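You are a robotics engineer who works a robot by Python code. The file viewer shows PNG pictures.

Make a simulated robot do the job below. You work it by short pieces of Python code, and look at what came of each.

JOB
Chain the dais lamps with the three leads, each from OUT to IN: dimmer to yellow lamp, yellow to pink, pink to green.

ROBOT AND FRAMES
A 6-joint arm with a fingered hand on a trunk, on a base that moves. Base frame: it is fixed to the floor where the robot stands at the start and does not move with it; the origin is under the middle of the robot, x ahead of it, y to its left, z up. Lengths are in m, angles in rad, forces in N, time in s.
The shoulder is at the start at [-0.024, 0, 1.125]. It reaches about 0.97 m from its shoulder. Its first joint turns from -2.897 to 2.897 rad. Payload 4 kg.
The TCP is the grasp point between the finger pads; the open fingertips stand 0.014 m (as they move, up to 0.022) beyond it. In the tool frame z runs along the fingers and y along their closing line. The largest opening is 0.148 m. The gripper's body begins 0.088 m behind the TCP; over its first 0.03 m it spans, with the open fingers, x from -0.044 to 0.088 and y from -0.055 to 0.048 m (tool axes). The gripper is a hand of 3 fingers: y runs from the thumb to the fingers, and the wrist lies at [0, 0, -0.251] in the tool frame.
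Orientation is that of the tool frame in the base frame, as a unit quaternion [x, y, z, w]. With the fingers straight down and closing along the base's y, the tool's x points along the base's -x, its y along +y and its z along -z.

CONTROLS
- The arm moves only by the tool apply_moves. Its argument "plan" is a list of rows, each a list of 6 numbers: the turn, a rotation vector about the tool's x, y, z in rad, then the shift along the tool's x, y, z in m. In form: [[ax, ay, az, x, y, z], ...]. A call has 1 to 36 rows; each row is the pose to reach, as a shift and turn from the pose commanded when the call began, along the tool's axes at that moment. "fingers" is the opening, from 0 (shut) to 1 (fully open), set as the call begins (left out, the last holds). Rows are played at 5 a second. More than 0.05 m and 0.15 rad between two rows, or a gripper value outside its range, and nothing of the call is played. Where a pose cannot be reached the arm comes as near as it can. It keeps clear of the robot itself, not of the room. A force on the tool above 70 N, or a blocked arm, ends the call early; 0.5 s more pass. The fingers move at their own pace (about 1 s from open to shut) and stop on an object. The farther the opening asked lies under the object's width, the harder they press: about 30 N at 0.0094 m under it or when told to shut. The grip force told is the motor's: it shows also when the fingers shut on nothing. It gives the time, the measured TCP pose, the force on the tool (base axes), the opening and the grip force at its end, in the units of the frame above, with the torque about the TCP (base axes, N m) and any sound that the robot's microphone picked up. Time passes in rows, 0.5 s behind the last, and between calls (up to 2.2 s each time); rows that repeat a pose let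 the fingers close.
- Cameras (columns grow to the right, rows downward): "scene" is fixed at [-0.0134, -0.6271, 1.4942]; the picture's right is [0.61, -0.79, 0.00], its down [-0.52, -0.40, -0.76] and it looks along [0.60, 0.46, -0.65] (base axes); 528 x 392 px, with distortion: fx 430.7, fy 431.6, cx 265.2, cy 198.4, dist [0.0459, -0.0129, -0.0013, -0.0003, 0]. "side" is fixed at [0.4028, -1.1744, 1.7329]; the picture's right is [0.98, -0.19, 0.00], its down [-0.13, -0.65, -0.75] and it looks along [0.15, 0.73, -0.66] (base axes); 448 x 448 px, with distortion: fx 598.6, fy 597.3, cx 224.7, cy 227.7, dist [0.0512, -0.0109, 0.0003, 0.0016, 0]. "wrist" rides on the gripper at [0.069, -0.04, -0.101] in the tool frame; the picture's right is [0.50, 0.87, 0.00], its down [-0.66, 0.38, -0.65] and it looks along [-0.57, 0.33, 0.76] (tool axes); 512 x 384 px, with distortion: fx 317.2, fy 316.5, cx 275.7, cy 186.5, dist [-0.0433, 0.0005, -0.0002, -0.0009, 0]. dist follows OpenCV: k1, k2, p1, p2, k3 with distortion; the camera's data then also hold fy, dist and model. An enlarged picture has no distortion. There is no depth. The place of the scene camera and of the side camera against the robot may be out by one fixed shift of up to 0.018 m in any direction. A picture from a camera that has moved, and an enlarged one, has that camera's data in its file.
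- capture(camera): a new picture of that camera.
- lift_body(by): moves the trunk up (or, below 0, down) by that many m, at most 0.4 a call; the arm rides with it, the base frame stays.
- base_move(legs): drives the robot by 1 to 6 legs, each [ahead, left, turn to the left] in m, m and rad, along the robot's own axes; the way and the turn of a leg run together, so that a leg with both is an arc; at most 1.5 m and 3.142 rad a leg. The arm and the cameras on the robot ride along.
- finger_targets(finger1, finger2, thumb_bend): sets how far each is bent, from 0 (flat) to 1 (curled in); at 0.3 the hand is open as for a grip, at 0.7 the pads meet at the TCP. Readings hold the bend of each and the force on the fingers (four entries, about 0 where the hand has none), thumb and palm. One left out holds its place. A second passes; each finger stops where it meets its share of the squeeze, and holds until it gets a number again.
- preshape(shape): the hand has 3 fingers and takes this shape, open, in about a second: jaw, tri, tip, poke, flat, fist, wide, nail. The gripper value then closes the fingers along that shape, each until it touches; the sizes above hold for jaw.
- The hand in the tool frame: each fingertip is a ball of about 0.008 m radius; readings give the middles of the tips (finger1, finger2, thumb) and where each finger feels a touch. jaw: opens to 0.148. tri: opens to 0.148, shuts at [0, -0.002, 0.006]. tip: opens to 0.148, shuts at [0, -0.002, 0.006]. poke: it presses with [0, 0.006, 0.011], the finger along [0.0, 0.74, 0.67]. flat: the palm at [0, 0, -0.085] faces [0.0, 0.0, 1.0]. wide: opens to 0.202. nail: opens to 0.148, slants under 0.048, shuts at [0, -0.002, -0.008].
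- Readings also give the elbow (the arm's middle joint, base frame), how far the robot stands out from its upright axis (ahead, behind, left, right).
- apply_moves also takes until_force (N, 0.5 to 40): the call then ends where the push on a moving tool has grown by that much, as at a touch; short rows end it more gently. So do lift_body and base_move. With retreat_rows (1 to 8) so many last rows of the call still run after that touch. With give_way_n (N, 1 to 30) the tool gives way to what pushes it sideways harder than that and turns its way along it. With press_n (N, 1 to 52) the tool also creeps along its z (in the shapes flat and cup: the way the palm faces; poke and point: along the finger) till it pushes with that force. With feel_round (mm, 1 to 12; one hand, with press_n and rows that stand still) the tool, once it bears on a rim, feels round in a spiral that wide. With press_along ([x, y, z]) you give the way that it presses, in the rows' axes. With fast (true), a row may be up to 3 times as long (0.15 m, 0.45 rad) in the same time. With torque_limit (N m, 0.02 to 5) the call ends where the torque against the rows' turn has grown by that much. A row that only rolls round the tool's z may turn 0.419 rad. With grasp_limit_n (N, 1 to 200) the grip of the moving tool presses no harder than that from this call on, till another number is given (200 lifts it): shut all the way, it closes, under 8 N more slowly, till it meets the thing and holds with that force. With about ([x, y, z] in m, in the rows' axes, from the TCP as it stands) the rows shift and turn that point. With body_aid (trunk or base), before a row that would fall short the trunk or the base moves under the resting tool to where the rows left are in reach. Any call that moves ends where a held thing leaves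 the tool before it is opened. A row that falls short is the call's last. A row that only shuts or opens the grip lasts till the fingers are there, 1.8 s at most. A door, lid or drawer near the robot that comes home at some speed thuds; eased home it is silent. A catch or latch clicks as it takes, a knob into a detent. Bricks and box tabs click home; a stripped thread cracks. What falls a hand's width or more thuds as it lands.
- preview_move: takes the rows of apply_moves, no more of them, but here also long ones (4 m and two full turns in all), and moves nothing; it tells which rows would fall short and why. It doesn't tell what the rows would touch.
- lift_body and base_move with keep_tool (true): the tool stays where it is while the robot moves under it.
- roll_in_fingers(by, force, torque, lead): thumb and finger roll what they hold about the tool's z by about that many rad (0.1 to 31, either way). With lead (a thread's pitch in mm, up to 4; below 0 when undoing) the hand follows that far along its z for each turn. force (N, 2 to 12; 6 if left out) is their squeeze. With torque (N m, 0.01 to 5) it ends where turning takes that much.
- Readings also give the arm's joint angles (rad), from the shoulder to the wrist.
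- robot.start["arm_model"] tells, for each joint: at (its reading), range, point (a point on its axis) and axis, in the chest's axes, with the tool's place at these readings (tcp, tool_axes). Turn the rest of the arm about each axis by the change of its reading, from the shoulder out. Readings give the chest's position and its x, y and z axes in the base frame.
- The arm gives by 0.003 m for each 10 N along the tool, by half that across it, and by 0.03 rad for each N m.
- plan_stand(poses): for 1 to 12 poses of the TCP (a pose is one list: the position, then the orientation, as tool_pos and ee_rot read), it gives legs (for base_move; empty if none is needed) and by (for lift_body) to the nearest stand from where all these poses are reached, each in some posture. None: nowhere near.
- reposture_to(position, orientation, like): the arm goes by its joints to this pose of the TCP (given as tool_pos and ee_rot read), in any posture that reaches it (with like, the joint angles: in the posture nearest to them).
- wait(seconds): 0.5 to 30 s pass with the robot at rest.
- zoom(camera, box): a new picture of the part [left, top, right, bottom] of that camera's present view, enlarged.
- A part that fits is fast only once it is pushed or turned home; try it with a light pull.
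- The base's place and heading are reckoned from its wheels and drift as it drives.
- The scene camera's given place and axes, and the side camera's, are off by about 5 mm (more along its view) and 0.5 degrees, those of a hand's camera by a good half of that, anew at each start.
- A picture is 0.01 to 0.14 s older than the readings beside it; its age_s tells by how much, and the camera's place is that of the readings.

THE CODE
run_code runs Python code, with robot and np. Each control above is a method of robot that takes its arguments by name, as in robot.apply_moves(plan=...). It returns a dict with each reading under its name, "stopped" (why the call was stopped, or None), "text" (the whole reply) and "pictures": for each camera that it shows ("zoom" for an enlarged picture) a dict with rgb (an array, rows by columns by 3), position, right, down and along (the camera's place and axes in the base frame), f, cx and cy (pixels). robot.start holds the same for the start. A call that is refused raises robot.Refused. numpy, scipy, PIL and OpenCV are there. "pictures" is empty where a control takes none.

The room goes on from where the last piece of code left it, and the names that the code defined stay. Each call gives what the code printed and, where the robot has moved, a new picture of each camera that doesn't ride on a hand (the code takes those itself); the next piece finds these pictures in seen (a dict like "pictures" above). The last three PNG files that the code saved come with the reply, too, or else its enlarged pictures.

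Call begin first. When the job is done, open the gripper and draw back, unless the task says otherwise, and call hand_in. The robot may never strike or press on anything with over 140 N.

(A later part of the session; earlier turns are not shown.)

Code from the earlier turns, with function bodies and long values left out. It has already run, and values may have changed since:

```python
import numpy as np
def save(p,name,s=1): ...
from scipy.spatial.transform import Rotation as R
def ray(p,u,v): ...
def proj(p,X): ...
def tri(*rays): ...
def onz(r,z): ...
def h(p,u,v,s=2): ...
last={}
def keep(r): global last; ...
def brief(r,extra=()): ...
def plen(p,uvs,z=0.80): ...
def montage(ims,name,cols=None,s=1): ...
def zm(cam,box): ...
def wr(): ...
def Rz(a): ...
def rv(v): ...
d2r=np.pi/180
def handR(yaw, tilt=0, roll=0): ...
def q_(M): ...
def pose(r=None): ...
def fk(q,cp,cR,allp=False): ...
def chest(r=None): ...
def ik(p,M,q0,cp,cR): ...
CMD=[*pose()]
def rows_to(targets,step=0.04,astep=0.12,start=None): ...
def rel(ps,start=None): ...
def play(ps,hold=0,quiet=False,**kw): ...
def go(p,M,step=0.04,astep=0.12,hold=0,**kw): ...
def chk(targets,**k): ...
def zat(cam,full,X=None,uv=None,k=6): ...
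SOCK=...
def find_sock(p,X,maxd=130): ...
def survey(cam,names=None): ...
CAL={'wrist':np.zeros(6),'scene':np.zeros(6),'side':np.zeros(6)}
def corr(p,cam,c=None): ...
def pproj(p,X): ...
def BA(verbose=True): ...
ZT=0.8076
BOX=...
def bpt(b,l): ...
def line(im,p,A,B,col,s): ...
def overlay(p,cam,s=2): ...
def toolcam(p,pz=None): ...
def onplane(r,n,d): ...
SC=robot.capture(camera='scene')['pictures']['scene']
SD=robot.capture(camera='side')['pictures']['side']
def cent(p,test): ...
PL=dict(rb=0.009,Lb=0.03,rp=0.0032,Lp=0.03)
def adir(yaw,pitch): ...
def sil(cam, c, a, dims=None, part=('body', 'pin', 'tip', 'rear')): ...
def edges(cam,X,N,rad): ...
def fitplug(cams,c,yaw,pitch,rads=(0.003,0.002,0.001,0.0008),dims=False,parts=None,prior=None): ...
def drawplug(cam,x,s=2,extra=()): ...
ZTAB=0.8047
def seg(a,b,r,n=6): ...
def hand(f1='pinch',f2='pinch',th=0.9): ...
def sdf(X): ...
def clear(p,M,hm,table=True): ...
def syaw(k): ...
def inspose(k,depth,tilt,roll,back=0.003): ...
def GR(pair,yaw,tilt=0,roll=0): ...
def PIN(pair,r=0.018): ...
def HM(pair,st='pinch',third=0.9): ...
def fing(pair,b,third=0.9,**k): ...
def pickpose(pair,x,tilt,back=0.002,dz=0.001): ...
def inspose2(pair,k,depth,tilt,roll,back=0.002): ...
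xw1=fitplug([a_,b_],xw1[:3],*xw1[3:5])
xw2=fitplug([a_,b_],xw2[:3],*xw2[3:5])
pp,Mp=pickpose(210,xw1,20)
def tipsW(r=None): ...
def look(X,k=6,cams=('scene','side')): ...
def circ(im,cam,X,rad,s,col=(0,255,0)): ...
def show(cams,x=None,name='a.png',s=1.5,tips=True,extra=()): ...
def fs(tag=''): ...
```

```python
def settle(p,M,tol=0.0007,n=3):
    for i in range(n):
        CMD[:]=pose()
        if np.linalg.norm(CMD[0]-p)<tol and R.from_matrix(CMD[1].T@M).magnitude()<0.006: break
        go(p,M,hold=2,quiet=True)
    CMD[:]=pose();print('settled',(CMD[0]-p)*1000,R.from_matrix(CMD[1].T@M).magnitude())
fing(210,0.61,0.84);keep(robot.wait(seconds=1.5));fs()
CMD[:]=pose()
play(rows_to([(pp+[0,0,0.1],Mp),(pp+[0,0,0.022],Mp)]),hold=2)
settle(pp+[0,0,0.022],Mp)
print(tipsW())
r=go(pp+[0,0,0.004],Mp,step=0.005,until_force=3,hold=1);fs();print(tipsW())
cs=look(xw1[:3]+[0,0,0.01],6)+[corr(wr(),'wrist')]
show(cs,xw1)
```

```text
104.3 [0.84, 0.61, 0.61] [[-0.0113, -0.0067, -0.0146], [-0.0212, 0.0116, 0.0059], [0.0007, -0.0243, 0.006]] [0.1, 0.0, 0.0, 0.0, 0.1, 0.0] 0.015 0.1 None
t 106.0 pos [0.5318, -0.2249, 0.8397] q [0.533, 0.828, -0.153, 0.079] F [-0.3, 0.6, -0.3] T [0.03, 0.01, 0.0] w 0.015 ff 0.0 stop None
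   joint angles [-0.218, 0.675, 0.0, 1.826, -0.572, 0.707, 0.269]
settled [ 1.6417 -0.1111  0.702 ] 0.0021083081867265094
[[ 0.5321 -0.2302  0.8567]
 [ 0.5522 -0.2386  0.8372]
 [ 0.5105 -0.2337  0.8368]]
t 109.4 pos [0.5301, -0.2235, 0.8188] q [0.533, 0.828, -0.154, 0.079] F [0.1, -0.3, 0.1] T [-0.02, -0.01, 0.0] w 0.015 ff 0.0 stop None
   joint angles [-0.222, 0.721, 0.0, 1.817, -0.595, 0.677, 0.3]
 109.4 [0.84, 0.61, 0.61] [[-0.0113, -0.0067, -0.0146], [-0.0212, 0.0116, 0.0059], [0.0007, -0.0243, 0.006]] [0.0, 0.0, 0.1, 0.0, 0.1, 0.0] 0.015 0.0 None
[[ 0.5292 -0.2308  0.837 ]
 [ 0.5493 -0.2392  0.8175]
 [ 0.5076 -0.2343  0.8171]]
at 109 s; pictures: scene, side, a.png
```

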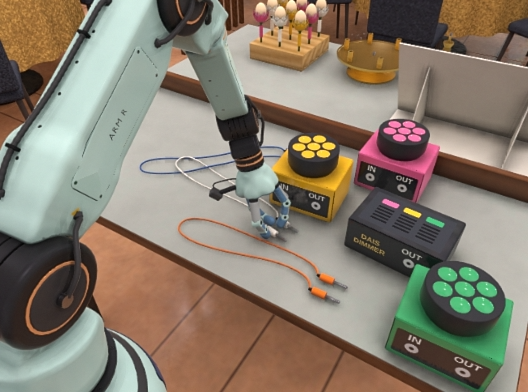

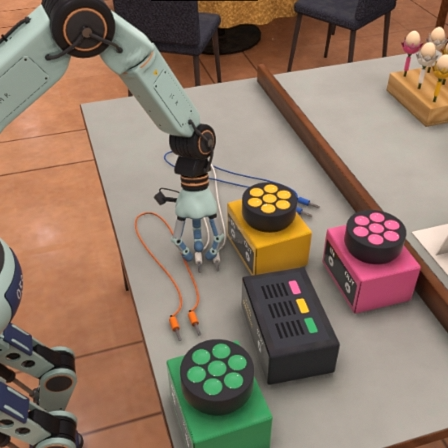

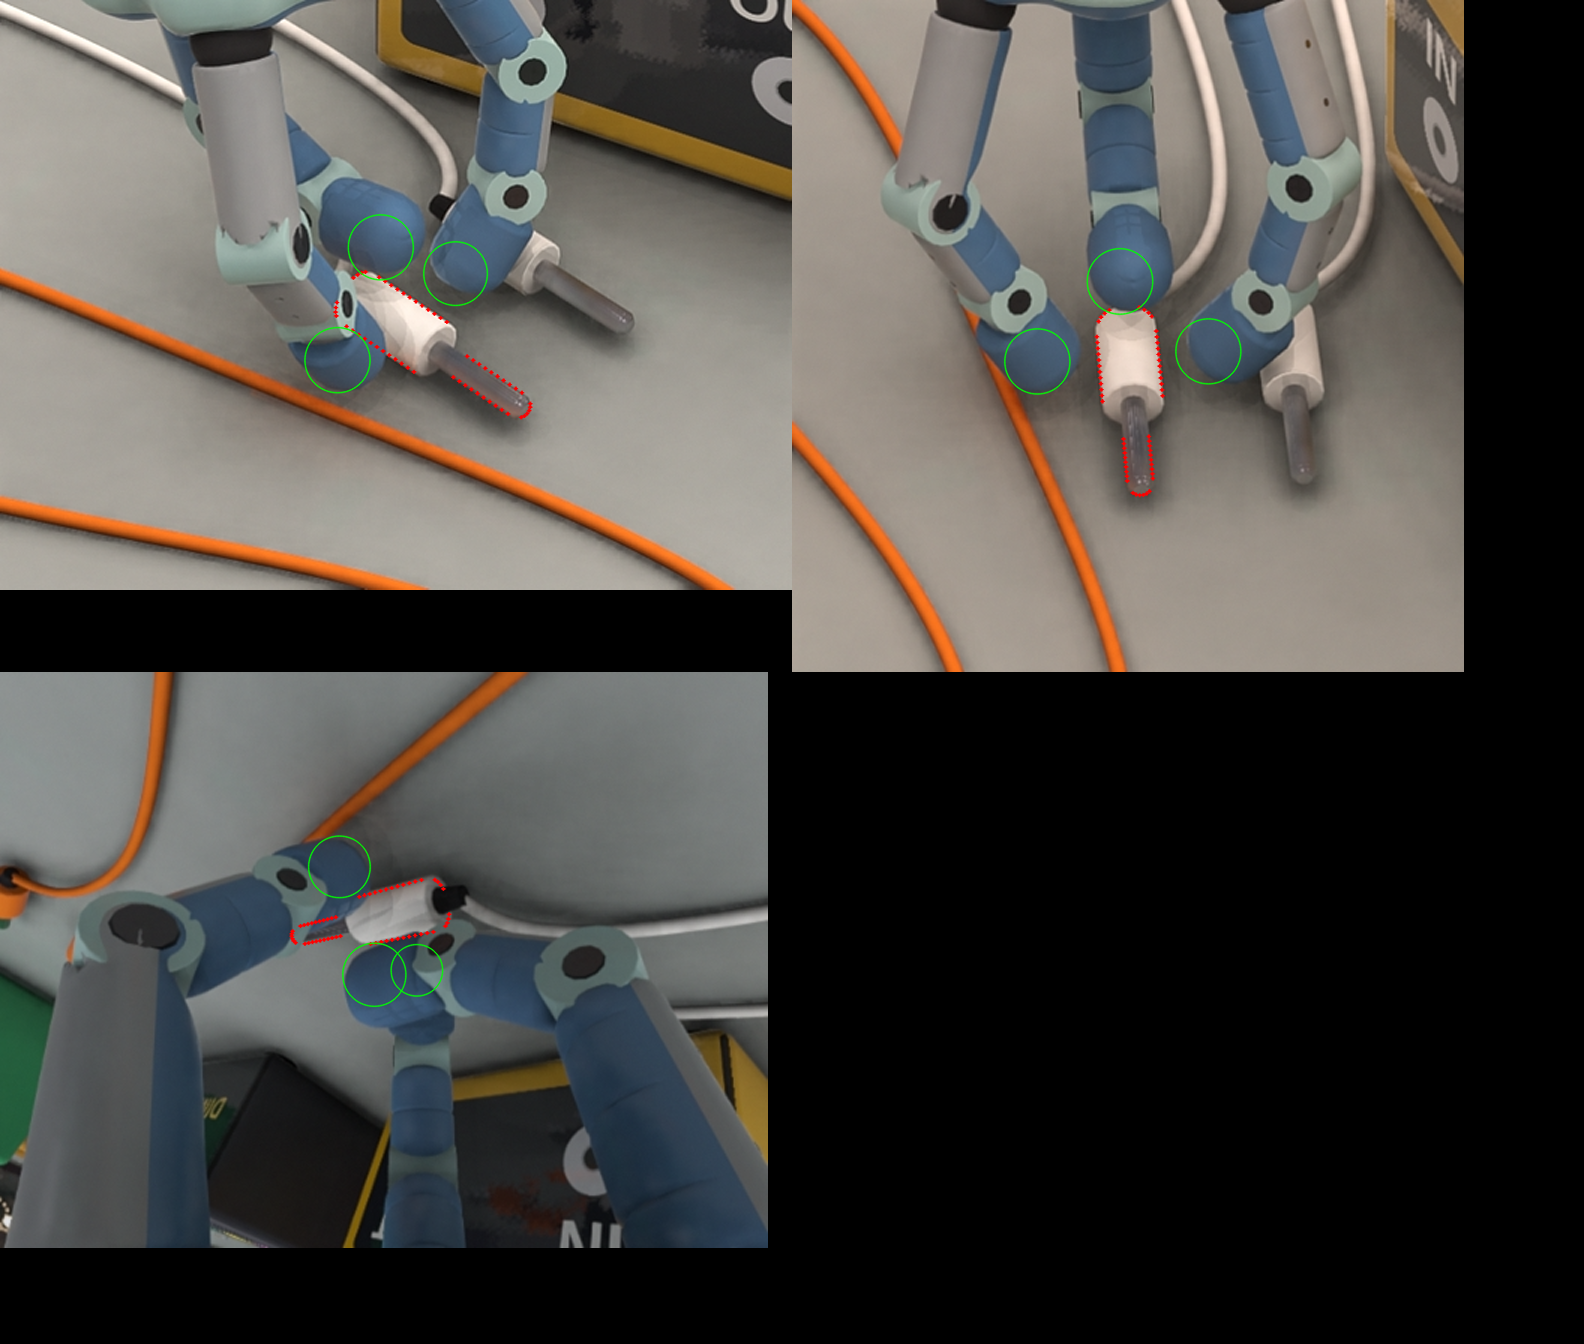

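```python
for i in range(10):
    r=go(CMD[0]+[0,0,-0.001],CMD[1],hold=2,quiet=True)
    print(r['tool_pos'],r['mean force'] if 'mean force' in r else r['force'],r['finger forces'],tipsW()[1:,2],r['stopped'])
    if r.get('mean force',r['force'])[2]>1.5: break
print(r['text'])
```

```text
[0.5303, -0.2228, 0.8182] [-0.47, 0.27, -0.16] [0.1, 0.0, 0.1, 0.0, 0.0, 0.1] [0.8169 0.8165] None
[0.5292, -0.222, 0.8164] [0.61, -0.55, -0.37] [0.1, 0.1, 0.0, 0.1, 0.1, 0.0] [0.8151 0.8147] None
[0.5304, -0.2213, 0.8155] [-0.03, -0.29, 0.19] [0.1, 0.0, 0.0, 0.0, 0.1, 0.0] [0.8142 0.8138] None
[0.5303, -0.2237, 0.8145] [-0.28, 0.14, -0.29] [0.1, 0.1, 0.0, 0.1, 0.1, 0.0] [0.8132 0.8128] None
[0.5316, -0.2223, 0.8133] [-0.26, 0.12, -0.09] [0.0, 0.0, 0.0, 0.0, 0.1, 0.0] [0.812  0.8116] None
[0.5299, -0.2227, 0.8133] [0.1, -0.12, 0.21] [0.0, 0.0, 0.0, 0.1, 0.0, 0.0] [0.812  0.8116] None
[0.5306, -0.222, 0.812] [-0.07, 0.18, 0.6] [0.0, 0.2, 0.1, 0.0, 0.0, 0.1] [0.8104 0.8103] None
[0.5308, -0.2219, 0.8121] [0.2, 0.23, 2.14] [0.1, 3.3, 0.0, 0.0, 0.0, 0.1] [0.8107 0.8116] None
time: 115.8
tool_pos: [0.5308, -0.2219, 0.8121]
ee_rot: [0.533, 0.828, -0.153, 0.08]
force: [0.3, 0.6, 3.1]
mean force: [0.2, 0.23, 2.14]
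ft_torque: [-0.05, -0.11, 0.03]
width: 0.0129
finger_force: 1.8
shape: fingers
bend: [0.84, 0.61, 0.62]
finger forces: [0.1, 3.3, 0.0, 0.0, 0.0, 0.1]
fingertips: [[-0.0113, -0.0067, -0.0146], [-0.0212, 0.0119, 0.006], [-0.0007, -0.0218, 0.0046]]
touch: [-, [-0.0181, 0.0154, 0.0155], -]
joint angles: [-0.222, 0.735, 0.0, 1.813, -0.606, 0.667, 0.316]
elbow: [0.357, -0.1864, 1.3376]
joints allow a turn about the tool's z of: [2.618, -3.316]
trunk travel left (down, up): [-0.275, 0.042]
robot x, y, heading: [0.0788, -0.2489, 0.006]
stands out: [0.522, 0.278, 0.354, 0.26]
chest position: [0.0219, -0.2498, 1.1296]
chest axes: [[0.9912, 0.0029, -0.132], [-0.0029, 1.0, 0.0], [0.132, 0.0004, 0.9912]]
at 116 s; pictures: scene, side
```

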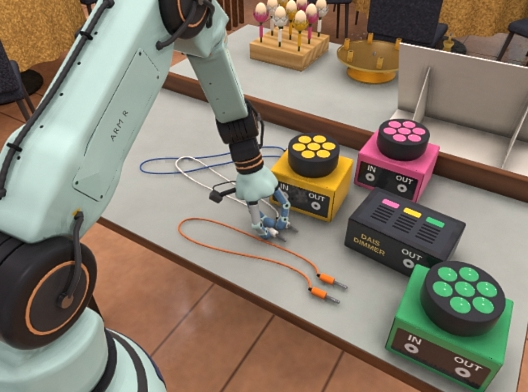

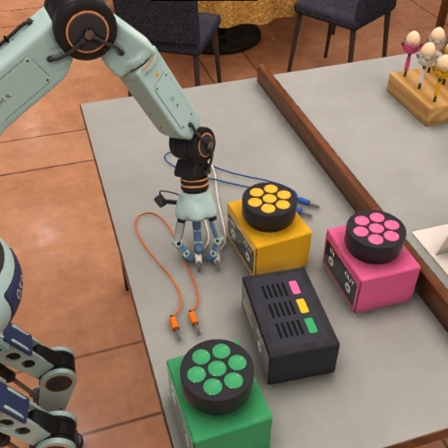

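```python
def shiftworld(d,wrist=False):
    global ZTAB,ZT
    d=np.array(d,float)
    for k in SOCK: SOCK[k]=SOCK[k]+d
    for b in BOX.values(): b['f']=b['f']+d
    ZTAB+=d[2];ZT+=d[2]
    for cam,full in(('scene',SC),('side',SD)):
        CAL[cam][:3]+=np.stack([full['right'],full['down'],full['along']])@d
shiftworld([0,0,-0.002])
CAL['wrist'][:3]+=0.002*np.array([0,-0.65,0.76])
xw1[2]-=0.002;xw2[2]-=0.002
r=go(CMD[0]+[0,0,0.002],CMD[1],hold=2);print(tipsW())
fing(210,0.635,None);fs();print(tipsW())
fing(210,0.72,None);fs();print(tipsW())
keep(robot.wait(seconds=1.5));print(last['text'])
cs=look(xw1[:3]+[0,0,0.01],6)+[corr(wr(),'wrist')]
show(cs,xw1)
```

```text
t 116.9 pos [0.5313, -0.2233, 0.813] q [0.532, 0.829, -0.152, 0.08] F [-0.2, 1.8, 0.2] T [0.0, 0.01, 0.0] w 0.0133 ff 0.0 stop None
   joint angles [-0.222, 0.733, 0.0, 1.813, -0.6, 0.67, 0.309]
[[ 0.5304 -0.2307  0.8312]
 [ 0.5513 -0.2384  0.811 ]
 [ 0.5103 -0.2335  0.8115]]
 117.8 [0.84, 0.63, 0.64] [[-0.0113, -0.0067, -0.0146], [-0.0184, 0.011, 0.006], [0.0004, -0.02, 0.0061]] [0.0, 0.0, 0.0, 0.0, 0.1, 0.0] 0.0124 0.1 None
[[ 0.5303 -0.2307  0.8312]
 [ 0.5487 -0.2368  0.8109]
 [ 0.5127 -0.2328  0.8105]]
 119.0 [0.84, 0.61, 0.71] [[-0.012, -0.0054, -0.0164], [-0.0165, 0.0139, 0.0102], [-0.0005, -0.0018, 0.0038]] [0.1, 27.1, 0.0, 0.0, 19.8, 0.0] 0.0084 23.3 None
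[[ 0.53   -0.2286  0.8357]
 [ 0.5488 -0.2341  0.8089]
 [ 0.528  -0.2242  0.8127]]
time: 120.5
tool_pos: [0.5296, -0.2218, 0.8158]
ee_rot: [0.533, 0.828, -0.153, 0.083]
force: [-4.8, 1.2, 9.8]
mean force: [-3.85, 0.6, 9.75]
ft_torque: [-0.1, -0.21, -0.02]
width: 0.0083
finger_force: 23.3
shape: fingers
bend: [0.84, 0.61, 0.71]
finger forces: [0.0, 27.1, 0.1, 0.0, 20.0, 0.1]
fingertips: [[-0.012, -0.0054, -0.0164], [-0.0165, 0.0139, 0.0102], [-0.0005, -0.0018, 0.0038]]
touch: [-, [-0.0134, 0.0141, 0.0124], [-0.0043, -0.0017, 0.0067]]
joint angles: [-0.225, 0.726, 0.0, 1.819, -0.607, 0.672, 0.319]
elbow: [0.3527, -0.1864, 1.3442]
trunk travel left (down, up): [-0.275, 0.042]
robot x, y, heading: [0.0788, -0.2489, 0.006]
stands out: [0.52, 0.278, 0.354, 0.26]
chest position: [0.0231, -0.2496, 1.1298]
chest axes: [[0.9913, 0.0029, -0.1314], [-0.0029, 1.0, 0.0], [0.1314, 0.0004, 0.9913]]
at 121 s; pictures: scene, side, a.png
```

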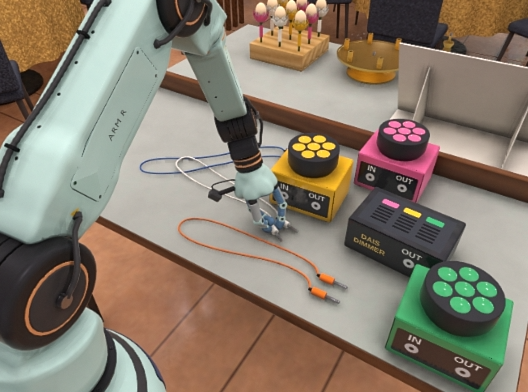

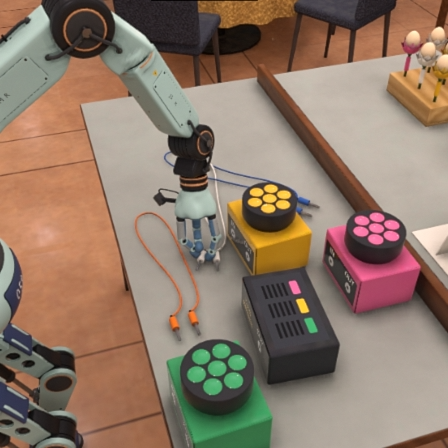

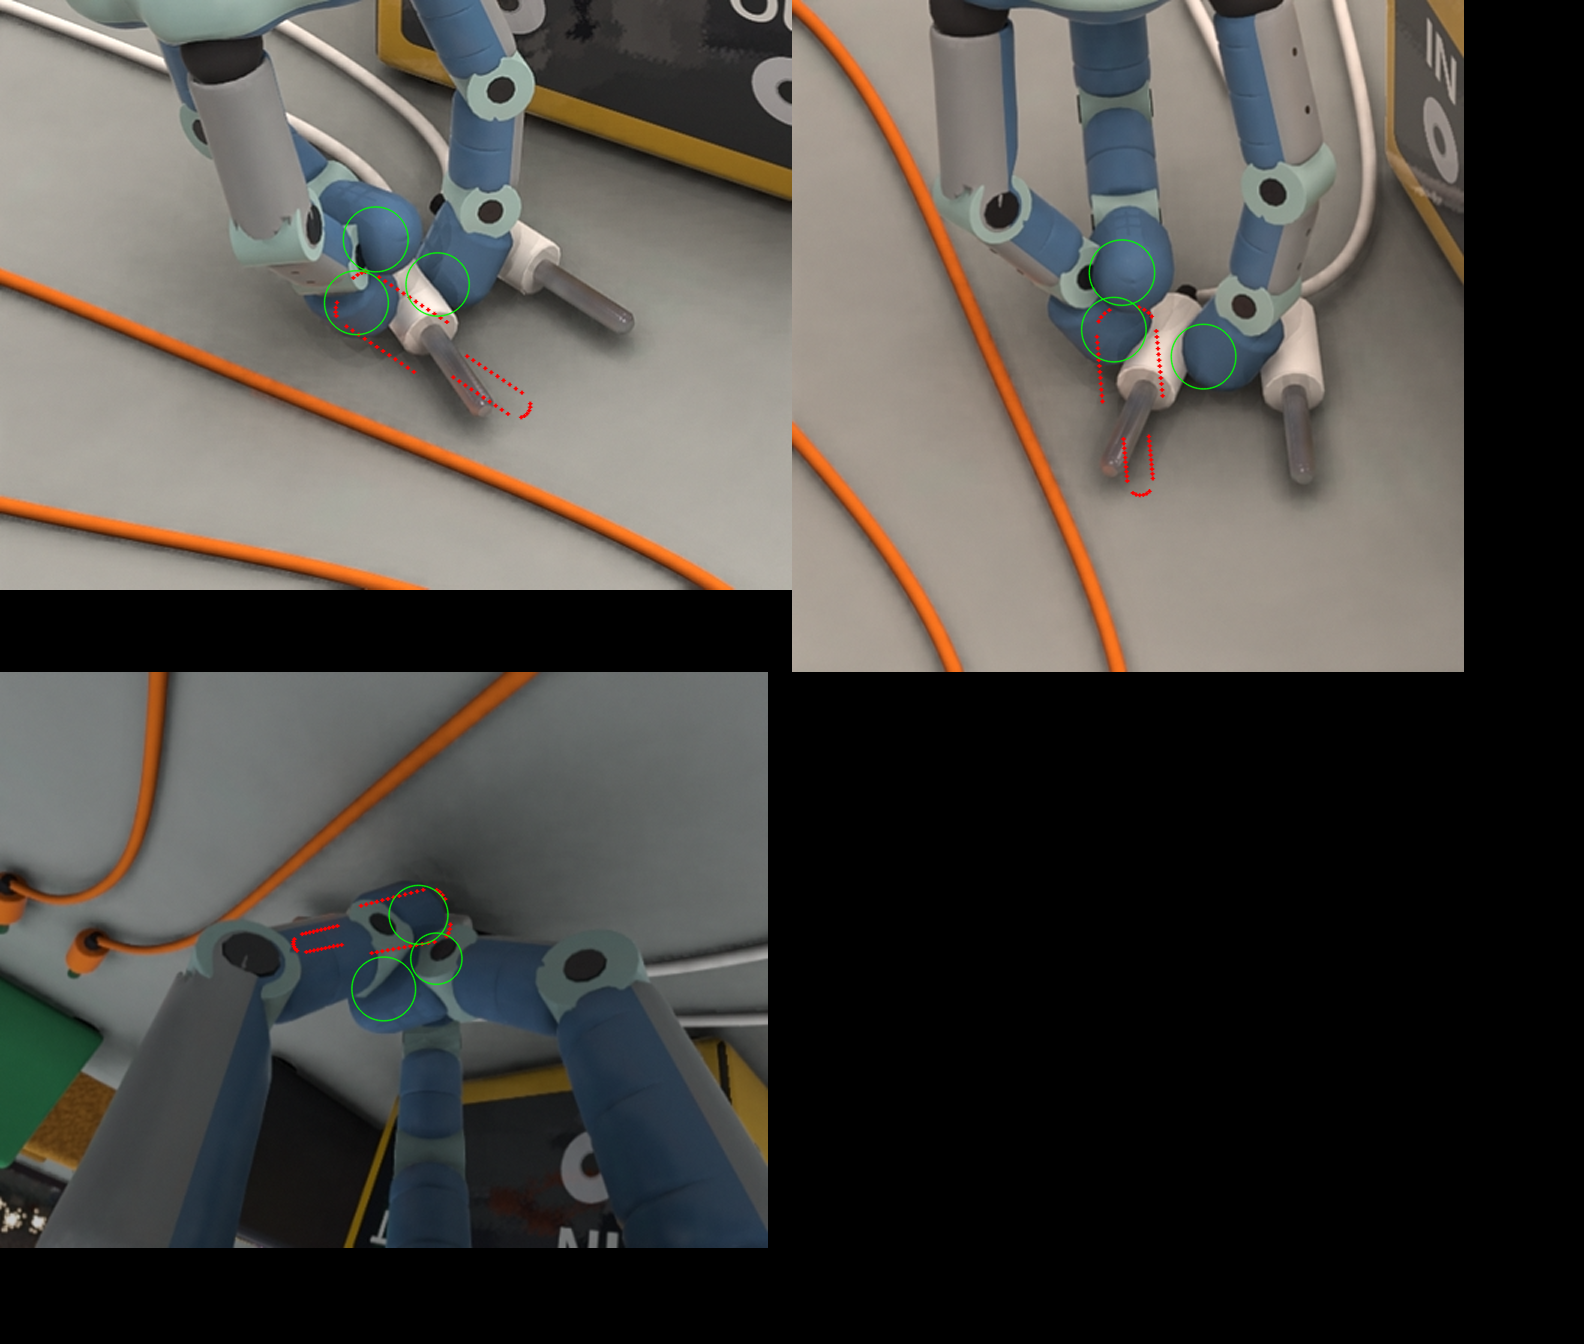

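```python
fing(210,0.61,None);keep(robot.wait(seconds=1));fs();brief(last)
go(CMD[0]+[0,0,0.025],CMD[1],hold=2);fs()
cs=look(xw1[:3]+[0,0,0.01],6)
show(cs,xw1)
```

```text
122.7 [0.84, 0.61, 0.62] [[-0.0122, -0.006, -0.0157], [-0.0222, 0.0125, 0.0065], [-0.0001, -0.0178, 0.0015]] [0.0, 0.0, 0.1, 0.0, 0.0, 0.0] 0.0085 0.0 None
t 122.7 pos [0.5312, -0.2235, 0.8131] q [0.532, 0.829, -0.153, 0.08] F [0.4, -0.5, 0.3] T [-0.04, 0.03, 0.02] w 0.0085 ff 0.0 stop None
t 123.5 pos [0.5305, -0.2205, 0.8392] q [0.532, 0.829, -0.153, 0.08] F [0.2, 0.6, 0.2] T [-0.02, 0.02, 0.04] w 0.0073 ff 0.0 stop None
   joint angles [-0.225, 0.677, 0.0, 1.826, -0.572, 0.705, 0.274]
 123.5 [0.84, 0.61, 0.62] [[-0.0122, -0.006, -0.0157], [-0.0222, 0.0125, 0.0065], [-0.0002, -0.017, 0.0001]] [0.1, 0.0, 0.0, 0.1, 0.1, 0.1] 0.0073 0.0 None
at 123 s; pictures: scene, side, a.png
```

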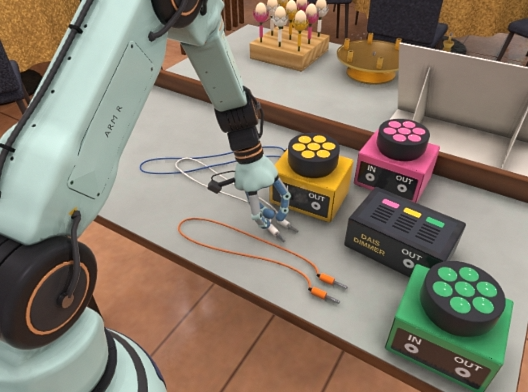

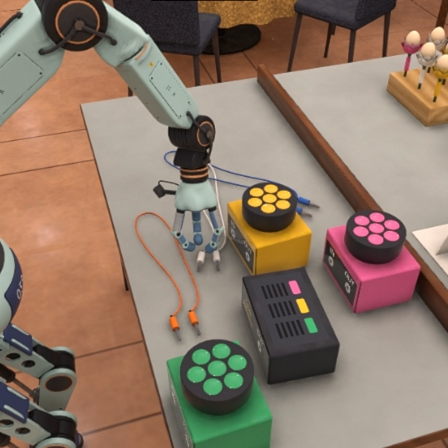

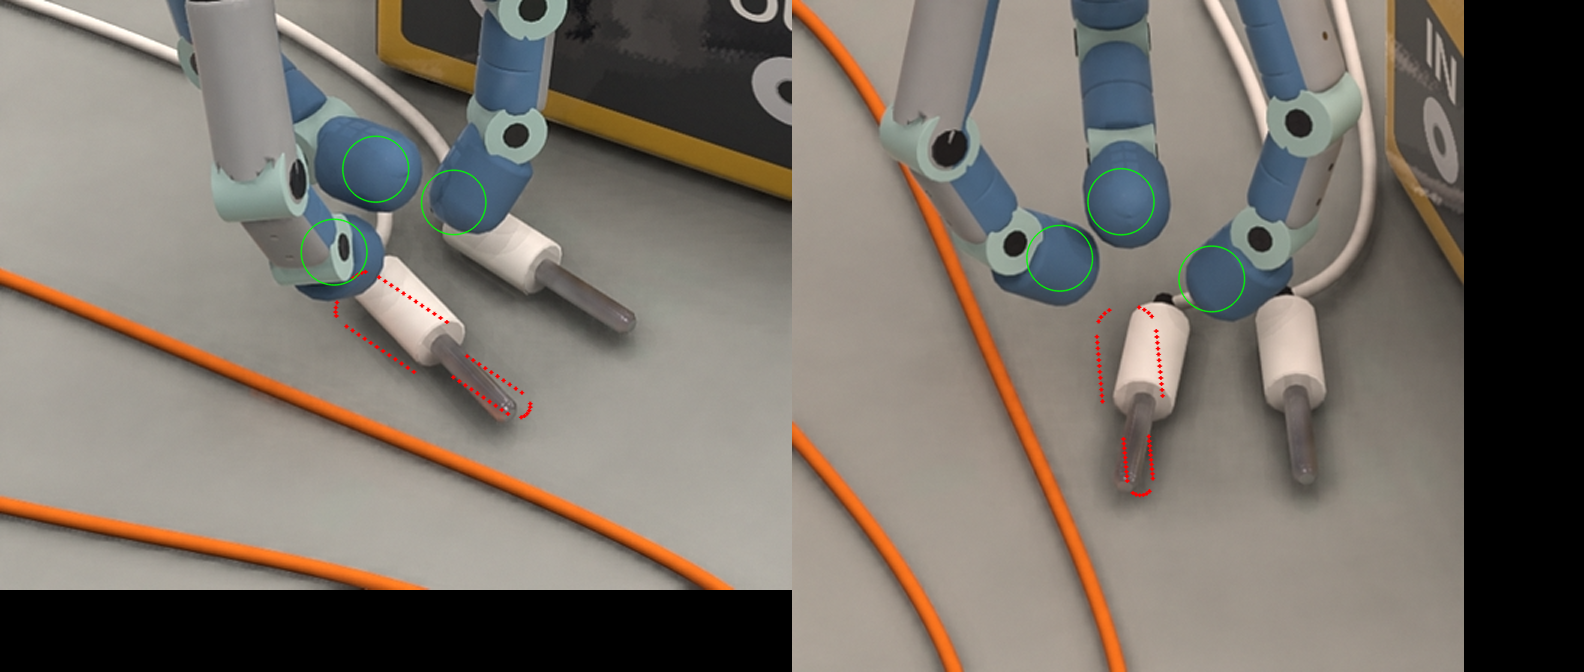

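```python
go(CMD[0]+[0,0,0.05],CMD[1],quiet=True)
keep(robot.apply_moves(plan=[[0]*6]*3,fingers=0.23));fs()
fing(210,0.61,0.815);keep(robot.wait(seconds=1.5));fs()
cs=look(xw1[:3],6)
xw1=fitplug(cs,xw1[:3]+[0.005,0,0],-110,0)
show(cs,xw1,'b.png',tips=False)
pp,Mp=pickpose(210,xw1,20,back=0.0,dz=0.002)
print(clear(pp,Mp,HM(210,'open',0.8),False))
def approach(pp,Mp,hgt=0.02):
    CMD[:]=pose()
    play(rows_to([(pp+[0,0,max(0.05,hgt)],Mp),(pp+[0,0,hgt],Mp)]),hold=3,quiet=True)
    err=pose()[0]-CMD[0];eR=R.from_matrix(CMD[1].T@pose()[1]).as_rotvec();print('hover err',err*1000,eR)
    CMD[:]=pose()
    go(pp,Mp,step=0.005,until_force=4,hold=2,quiet=True)
    print('at',(pose()[0]-pp)*1000,last['force'],tipsW())
approach(pp,Mp)
```

```text
126.6 [0.61, 0.61, 0.61] [[0.0189, 0.0118, 0.0067], [-0.0213, 0.0122, 0.0064], [0.0, -0.0255, 0.006]] [0.0, 0.0, 0.1, 0.1, 0.1, 0.0] 0.033 0.0 None
 129.0 [0.81, 0.61, 0.61] [[-0.0082, -0.0039, -0.0106], [-0.0213, 0.0122, 0.0064], [0.0, -0.0255, 0.006]] [0.0, 0.0, 0.0, 0.0, 0.0, 0.1] 0.0122 0.0 None
plug c [ 0.5357 -0.2352  0.8104] yaw -108.0 pitch 0.2 inl 111/114 []
(np.float64(0.0102), 'palm', 'y')
hover err [0.7955 0.0663 1.2783] [ 0.0031 -0.002  -0.0016]
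at [-0.6045 -0.0337 -0.3217] [-0.2, 0.4, 0.5] [[ 0.5375 -0.2301  0.8276]
 [ 0.5543 -0.2454  0.8136]
 [ 0.513  -0.2317  0.8133]]
at 132 s; pictures: scene, side, b.png
```

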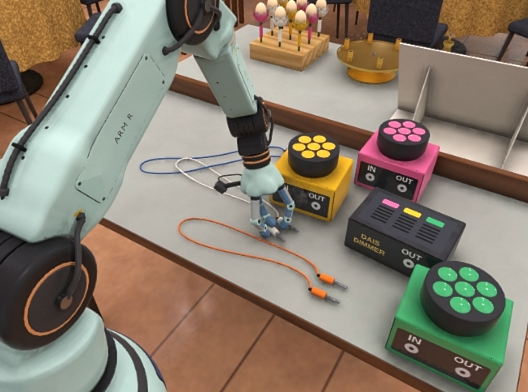

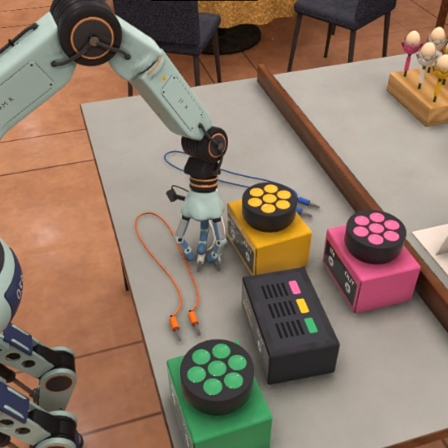

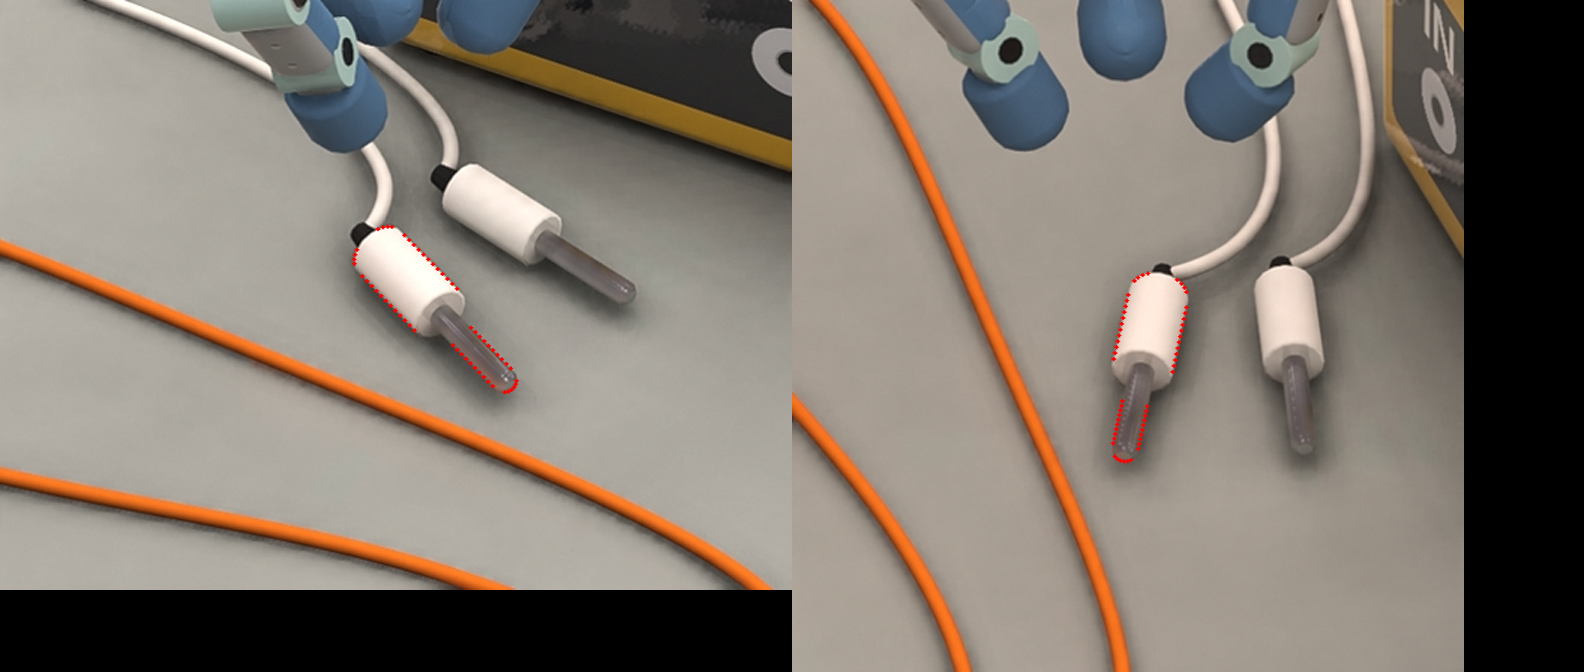

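```python
go(CMD[0]+[0,0,-0.0007],CMD[1],hold=1,quiet=True)
for b in (0.64,0.655,0.67,0.685):
    fing(210,b,None);fs(str(b));print('    ',last['force'],last.get('touch'),tipsW()[1:].ravel())
    if max(last['finger forces'])>13: break
cs=look(xw1[:3]+[0,0,0.01],6)
show(cs,xw1)
```

```text
0.64 133.3 [0.81, 0.64, 0.64] [[-0.0082, -0.0039, -0.0106], [-0.0176, 0.0096, 0.0057], [-0.0002, -0.0187, 0.0064]] [0.0, 0.1, 0.0, 0.0, 0.0, 0.0] 0.008 0.1 None
     [0.4, -1.0, -0.9] None [ 0.5492 -0.242   0.812   0.5178 -0.2311  0.811 ]
0.655 134.2 [0.81, 0.65, 0.65] [[-0.0082, -0.0039, -0.0106], [-0.0149, 0.0089, 0.0057], [0.0001, -0.0171, 0.006]] [0.0, 0.1, 0.0, 0.1, 0.0, 0.0] 0.007 0.2 None
     [-0.5, 0.0, 0.8] None [ 0.5479 -0.2396  0.8113  0.5193 -0.2304  0.811 ]
0.67 135.5 [0.81, 0.67, 0.66] [[-0.0082, -0.0039, -0.0106], [-0.0104, 0.0086, 0.0059], [-0.0002, -0.0141, 0.0051]] [0.0, 8.3, 0.1, 0.0, 7.1, 0.0] 0.0045 7.9 None
     [0.1, -1.1, 0.8] [None, [-0.0086, 0.0046, 0.0083], [-0.0021, -0.0095, 0.0071]] [ 0.5466 -0.2356  0.8103  0.5224 -0.23    0.8119]
0.685 136.4 [0.81, 0.66, 0.69] [[-0.0082, -0.0039, -0.0106], [-0.0124, 0.0083, 0.0077], [0.0003, -0.0126, 0.0082]] [0.0, 11.6, 0.0, 0.0, 13.3, 0.1] 0.0064 12.5 None
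     [-0.7, 0.8, 5.8] [None, [-0.0091, 0.0031, 0.0091], [-0.002, -0.0086, 0.0095]] [ 0.5466 -0.236   0.8111  0.5235 -0.2281  0.8104]
at 136 s; pictures: scene, side, a.png
```

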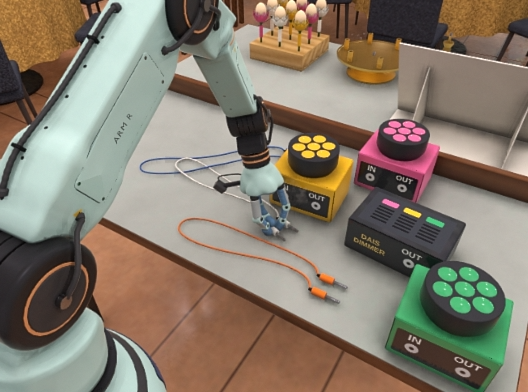

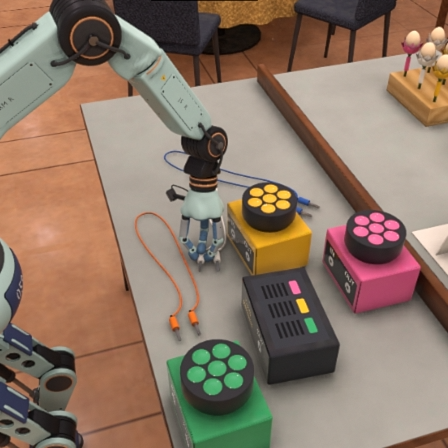

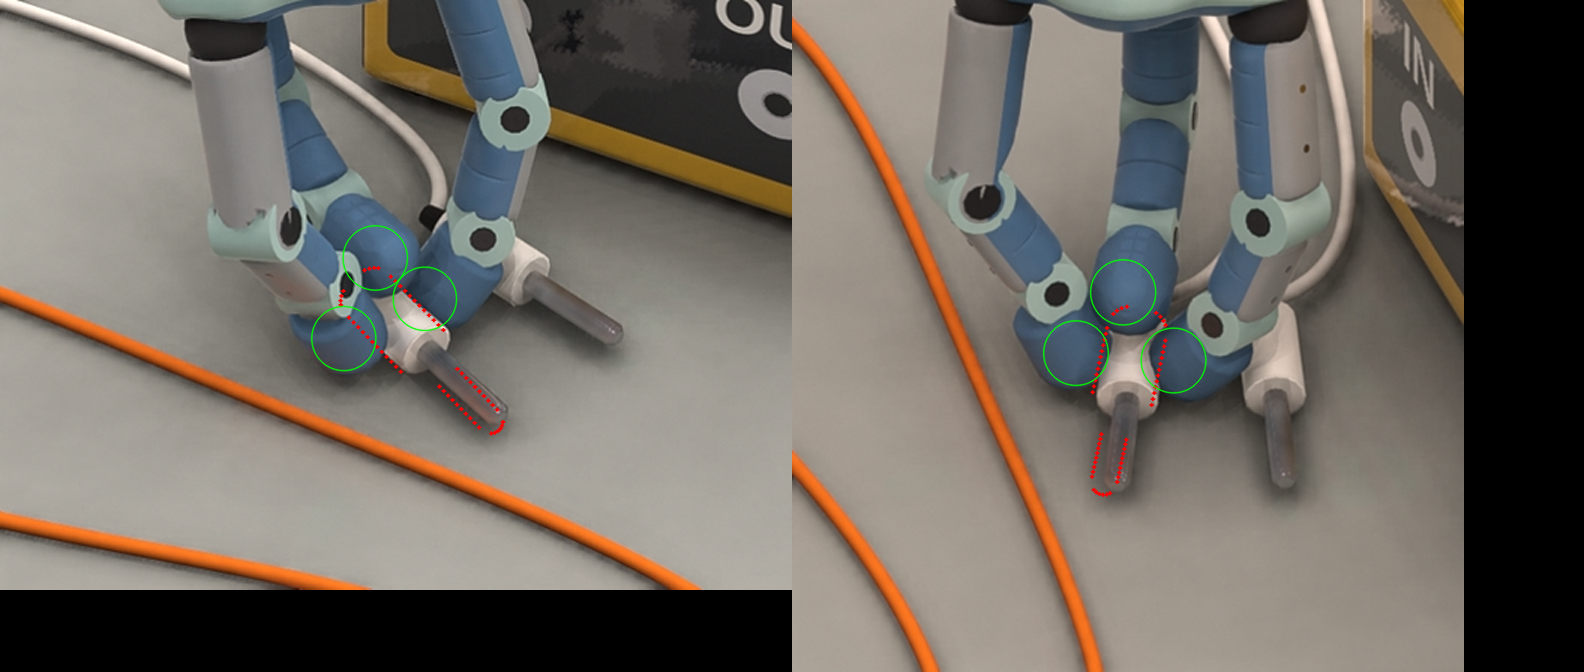

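```python
go(CMD[0]+[0,0,0.008],CMD[1],step=0.002,hold=1);fs()
go(CMD[0]+[0,0,0.03],CMD[1],step=0.008,hold=2);fs();print(last.get('touch'))
c0=tipsW()[1:].mean(0)
cs=look(c0,6)
x=fitplug(cs,c0+adir(-104,0)*0.003,-104,0)
show(cs,x)
```

```text
t 137.7 pos [0.5371, -0.2244, 0.8217] q [0.62, 0.766, -0.16, 0.062] F [-0.2, 0.6, 0.4] T [0.02, 0.03, 0.0] w 0.0062 ff 10.6 stop None
   joint angles [-0.202, 0.747, 0.0, 1.73, -0.48, 0.77, 0.38]
 137.7 [0.81, 0.66, 0.69] [[-0.0082, -0.0039, -0.0106], [-0.0124, 0.0083, 0.0077], [0.0003, -0.0126, 0.0082]] [0.0, 10.3, 0.0, 0.0, 10.5, 0.1] 0.0062 10.6 None
t 139.0 pos [0.5364, -0.2244, 0.8506] q [0.62, 0.766, -0.16, 0.062] F [0.6, 0.6, 0.1] T [0.01, 0.02, -0.01] w 0.0062 ff 10.8 stop None
   joint angles [-0.202, 0.684, 0.0, 1.742, -0.456, 0.815, 0.349]
 139.0 [0.81, 0.66, 0.69] [[-0.0082, -0.0039, -0.0106], [-0.0124, 0.0083, 0.0077], [0.0003, -0.0126, 0.0082]] [0.1, 10.2, 0.0, 0.0, 10.5, 0.0] 0.0062 10.8 None
[None, [-0.0085, 0.0041, 0.0087], [-0.0014, -0.0074, 0.0087]]
plug c [ 0.5365 -0.2341  0.846 ] yaw -104.9 pitch 0.3 inl 81/99 []
at 139 s; pictures: scene, side, a.png
```

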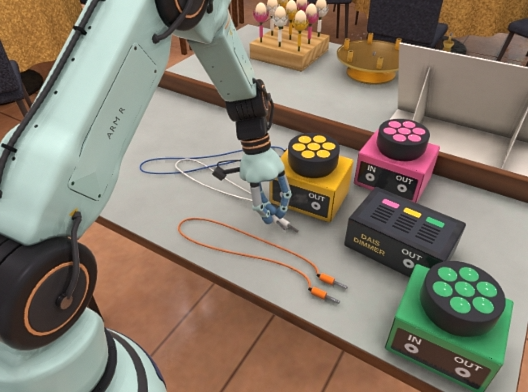

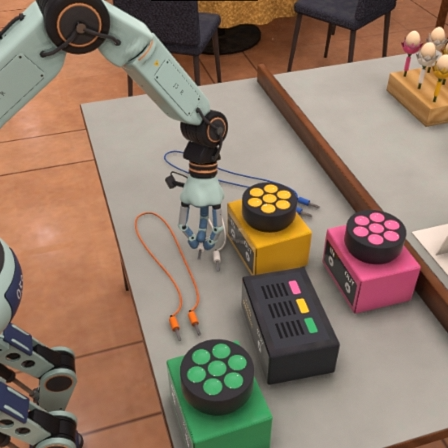

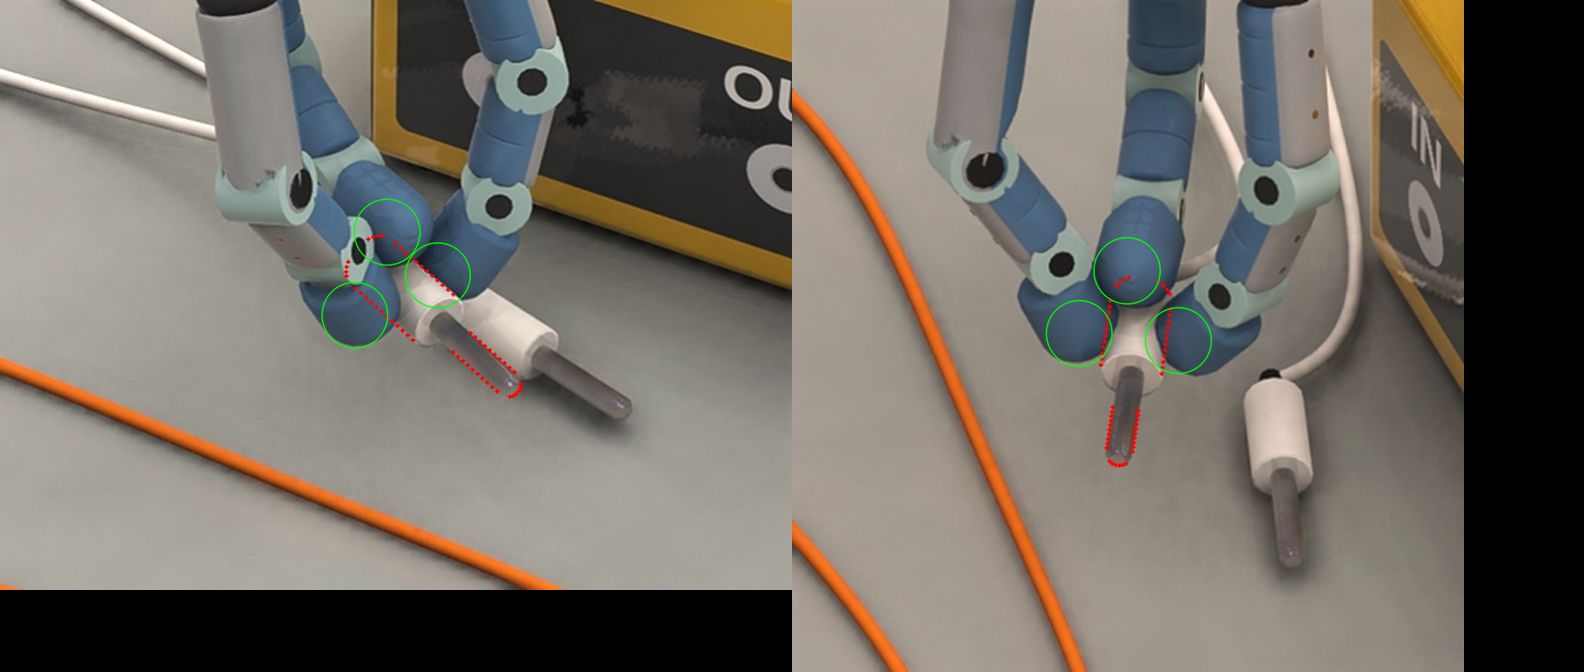

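```python
fing(210,0.693,None);fs()
def inhand(x):
    p,M=pose();return M.T@(x[:3]-p),M.T@adir(*x[3:5])
def plugnow(G,pz=None):
    p,M=pz or pose();a=M@G[1];return np.r_[p+M@G[0],np.degrees(np.arctan2(a[1],a[0])),np.degrees(np.arcsin(a[2]))]
LT=PL['Lb']/2+PL['Lp']
def align(M,at_,a):
    b=M@at_;v=np.cross(b,a);s=np.linalg.norm(v)
    return M if s<1e-9 else rv(v/s*np.arctan2(s,b@a))@M
def target(G,k,depth,Mnom,off=(0,0,0)):
    a=adir(syaw(k),0);M=align(Mnom,G[1],a)
    c=SOCK[k]+a*(depth-LT)+Rz(syaw(k)*d2r)@np.array(off,float);return c-M@G[0],M
def measure(G,cams=('scene','side'),k=6,name='a.png',parts=None,extra=(),**kw):
    x0=plugnow(G);cs=look(x0[:3]+adir(*x0[3:5])*0.02,k,cams)
    x=fitplug(cs,x0[:3],*x0[3:5],parts=parts,**kw);print('   expected',x0);show(cs,x,name,tips=False,extra=extra);return x,cs
def pathclear(T,hm,G=None,**k):
    best=(9,)
    for p,M in rows_to(T,step=0.005,astep=0.03):
        h2=hm
        if G is not None:
            s=np.array(seg(G[0]-G[1]*0.02,G[0]+G[1]*0.009,0.0075)+seg(G[0]+G[1]*0.015,G[0]+G[1]*(LT-0.003),0.003));h2=(np.r_[hm[0],s],hm[1]+['plug']*len(s))
        c=clear(p,M,h2,**k)
        if c[0]<best[0]: best=c+(p.round(3),)
    print('path clearance',best);return best[0]
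G=inhand(x);x,cs=measure(G);G=inhand(x);print(G)
Mn=GR(210,syaw('dOUT'),20,62);hm=HM(210,'pinch',0.8)
print([clear(*target(G,'dOUT',d,Mn),hm) for d in(-0.012,-0.003,0.015,0.029)])
CMD[:]=pose()
T=[(CMD[0]+[-0.01,0,0.05],CMD[1]),(np.array([0.50,-0.33,0.90]),GR(210,-50,20,0)),(np.array([0.51,-0.42,0.90]),GR(210,0,20,30)),target(G,'dOUT',-0.02,Mn,(0,0.04,0.02)),target(G,'dOUT',-0.012,Mn,(0,0.012,0.0))]
chk(T);pathclear(T,hm,G)
```

```text
140.0 [0.81, 0.65, 0.69] [[-0.0082, -0.0039, -0.0106], [-0.0131, 0.0087, 0.0079], [-0.0004, -0.0117, 0.0053]] [0.0, 13.6, 0.0, 0.0, 13.5, 0.1] 0.004 14.0 None
plug c [ 0.5376 -0.2344  0.8464] yaw -112.1 pitch 0.9 inl 73/97 []
   expected [   0.5365   -0.2341    0.846  -104.8751    0.2902]
(array([-0.0083,  0.    ,  0.0069]), array([-0.7805, -0.5343,  0.3244]))
[(np.float64(0.0036), 'thd', 'g'), (np.float64(0.003), 'thd', 'g'), (np.float64(0.0143), 'thd', 'g'), (np.float64(0.0014), 'thm', 'd')]
chk err 0.0000 jump 0.12 min|j6| 0.31 [ 0.14  0.83  0.    2.09 -2.07  1.03 -0.5 ]
path clearance (np.float64(0.012), 'plug', 'd', array([ 0.533, -0.51 ,  0.852]))
at 140 s; pictures: scene, side, a.png
```

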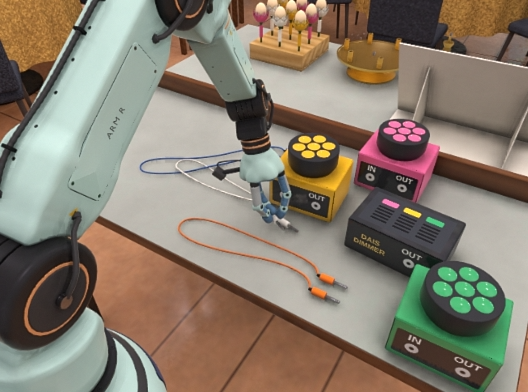

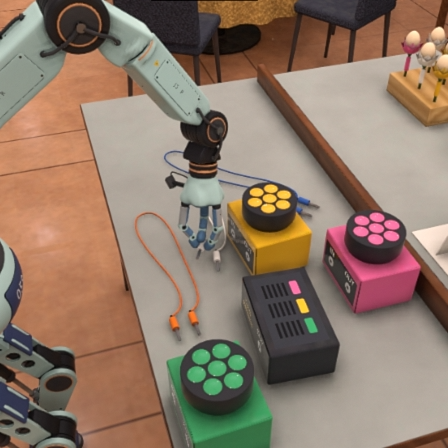

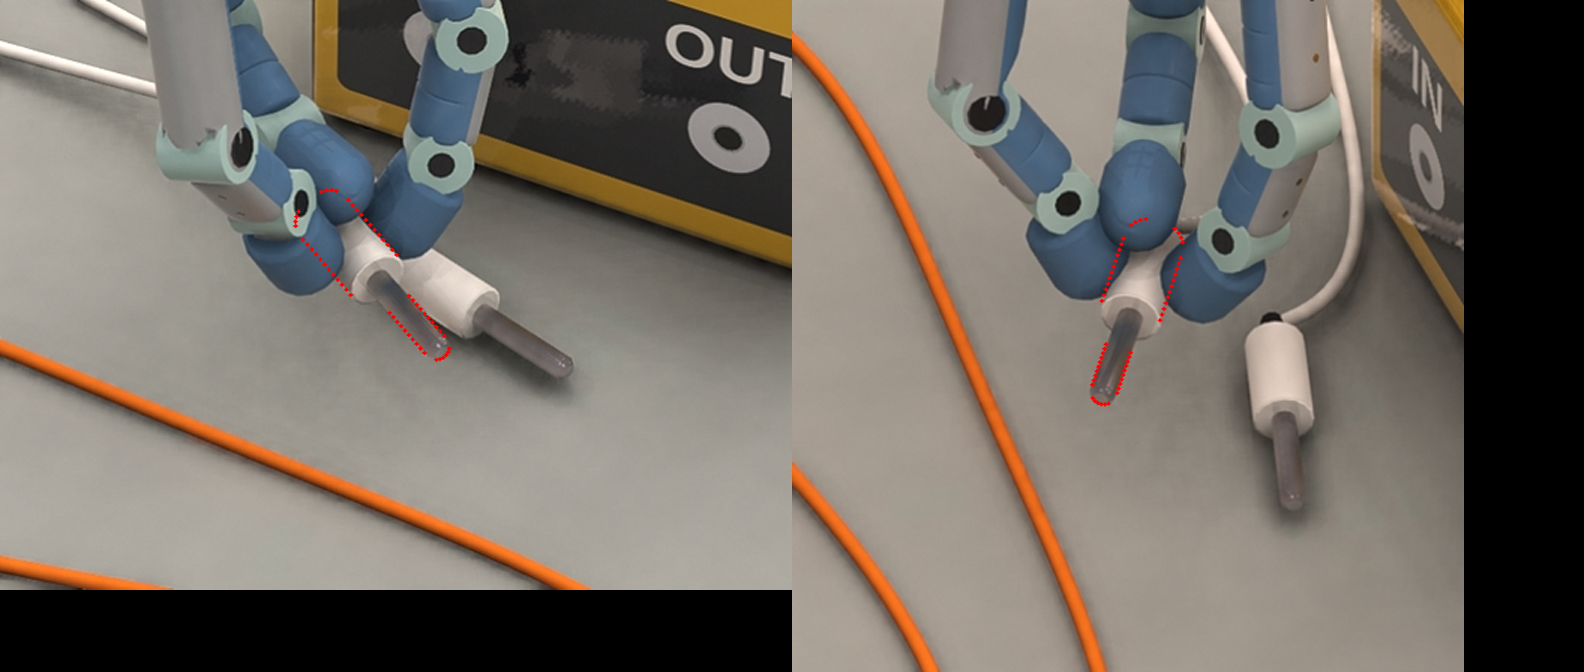

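```python
play(rows_to(T[:3],step=0.02,astep=0.08),hold=1);fs()
play(rows_to(T[3:],step=0.012,astep=0.06),hold=2);fs()
x,cs=measure(G,extra=[SOCK['dOUT'][None]])
```

```text
t 146.3 pos [0.51, -0.4187, 0.901] q [-0.288, 0.906, -0.293, 0.096] F [0.3, 0.3, -0.3] T [-0.01, -0.01, -0.02] w 0.0038 ff 13.9 stop None
   joint angles [0.136, 0.433, 0.0, 2.265, -1.88, 0.447, -0.504]
 146.3 [0.81, 0.64, 0.69] [[-0.0082, -0.0038, -0.0102], [-0.0159, 0.0064, 0.0087], [0.0, -0.0102, 0.0062]] [0.0, 13.6, 0.1, 0.0, 13.9, 0.1] 0.0038 13.9 None
STOP/short: stopped in row 7: the held thing left the tool; the commanded pose is now the measured one miss [-0.0153  0.0601  0.0368]
time: 148.0
t 148.0 pos [0.5181, -0.45, 0.8887] q [-0.317, 0.854, -0.41, 0.047] F [0.7, -0.7, -0.5] T [-0.01, -0.04, 0.02] w 0.005 ff 0.0 stop stopped in row 7: the held thing left the tool; the commanded pose is now the measured one
   joint angles [0.087, 0.581, 0.0, 2.224, -1.95, 0.747, -0.49]
 148.0 [0.82, 0.7, 0.69] [[-0.009, -0.0067, -0.0121], [-0.0113, -0.0032, 0.0049], [0.0, -0.0102, 0.0062]] [0.0, 0.0, 0.0, 0.0, 0.0, 0.1] 0.005 0.0 stopped in row 7: the held thing left the tool; the commanded pose is now the measured one
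plug c [ 0.5262 -0.4508  0.8872] yaw -0.6 pitch -8.5 inl 26/45 []
   expected [ 0.5271 -0.4498  0.8826 -0.6972  2.0591]
at 148 s; pictures: scene, side, a.png
```

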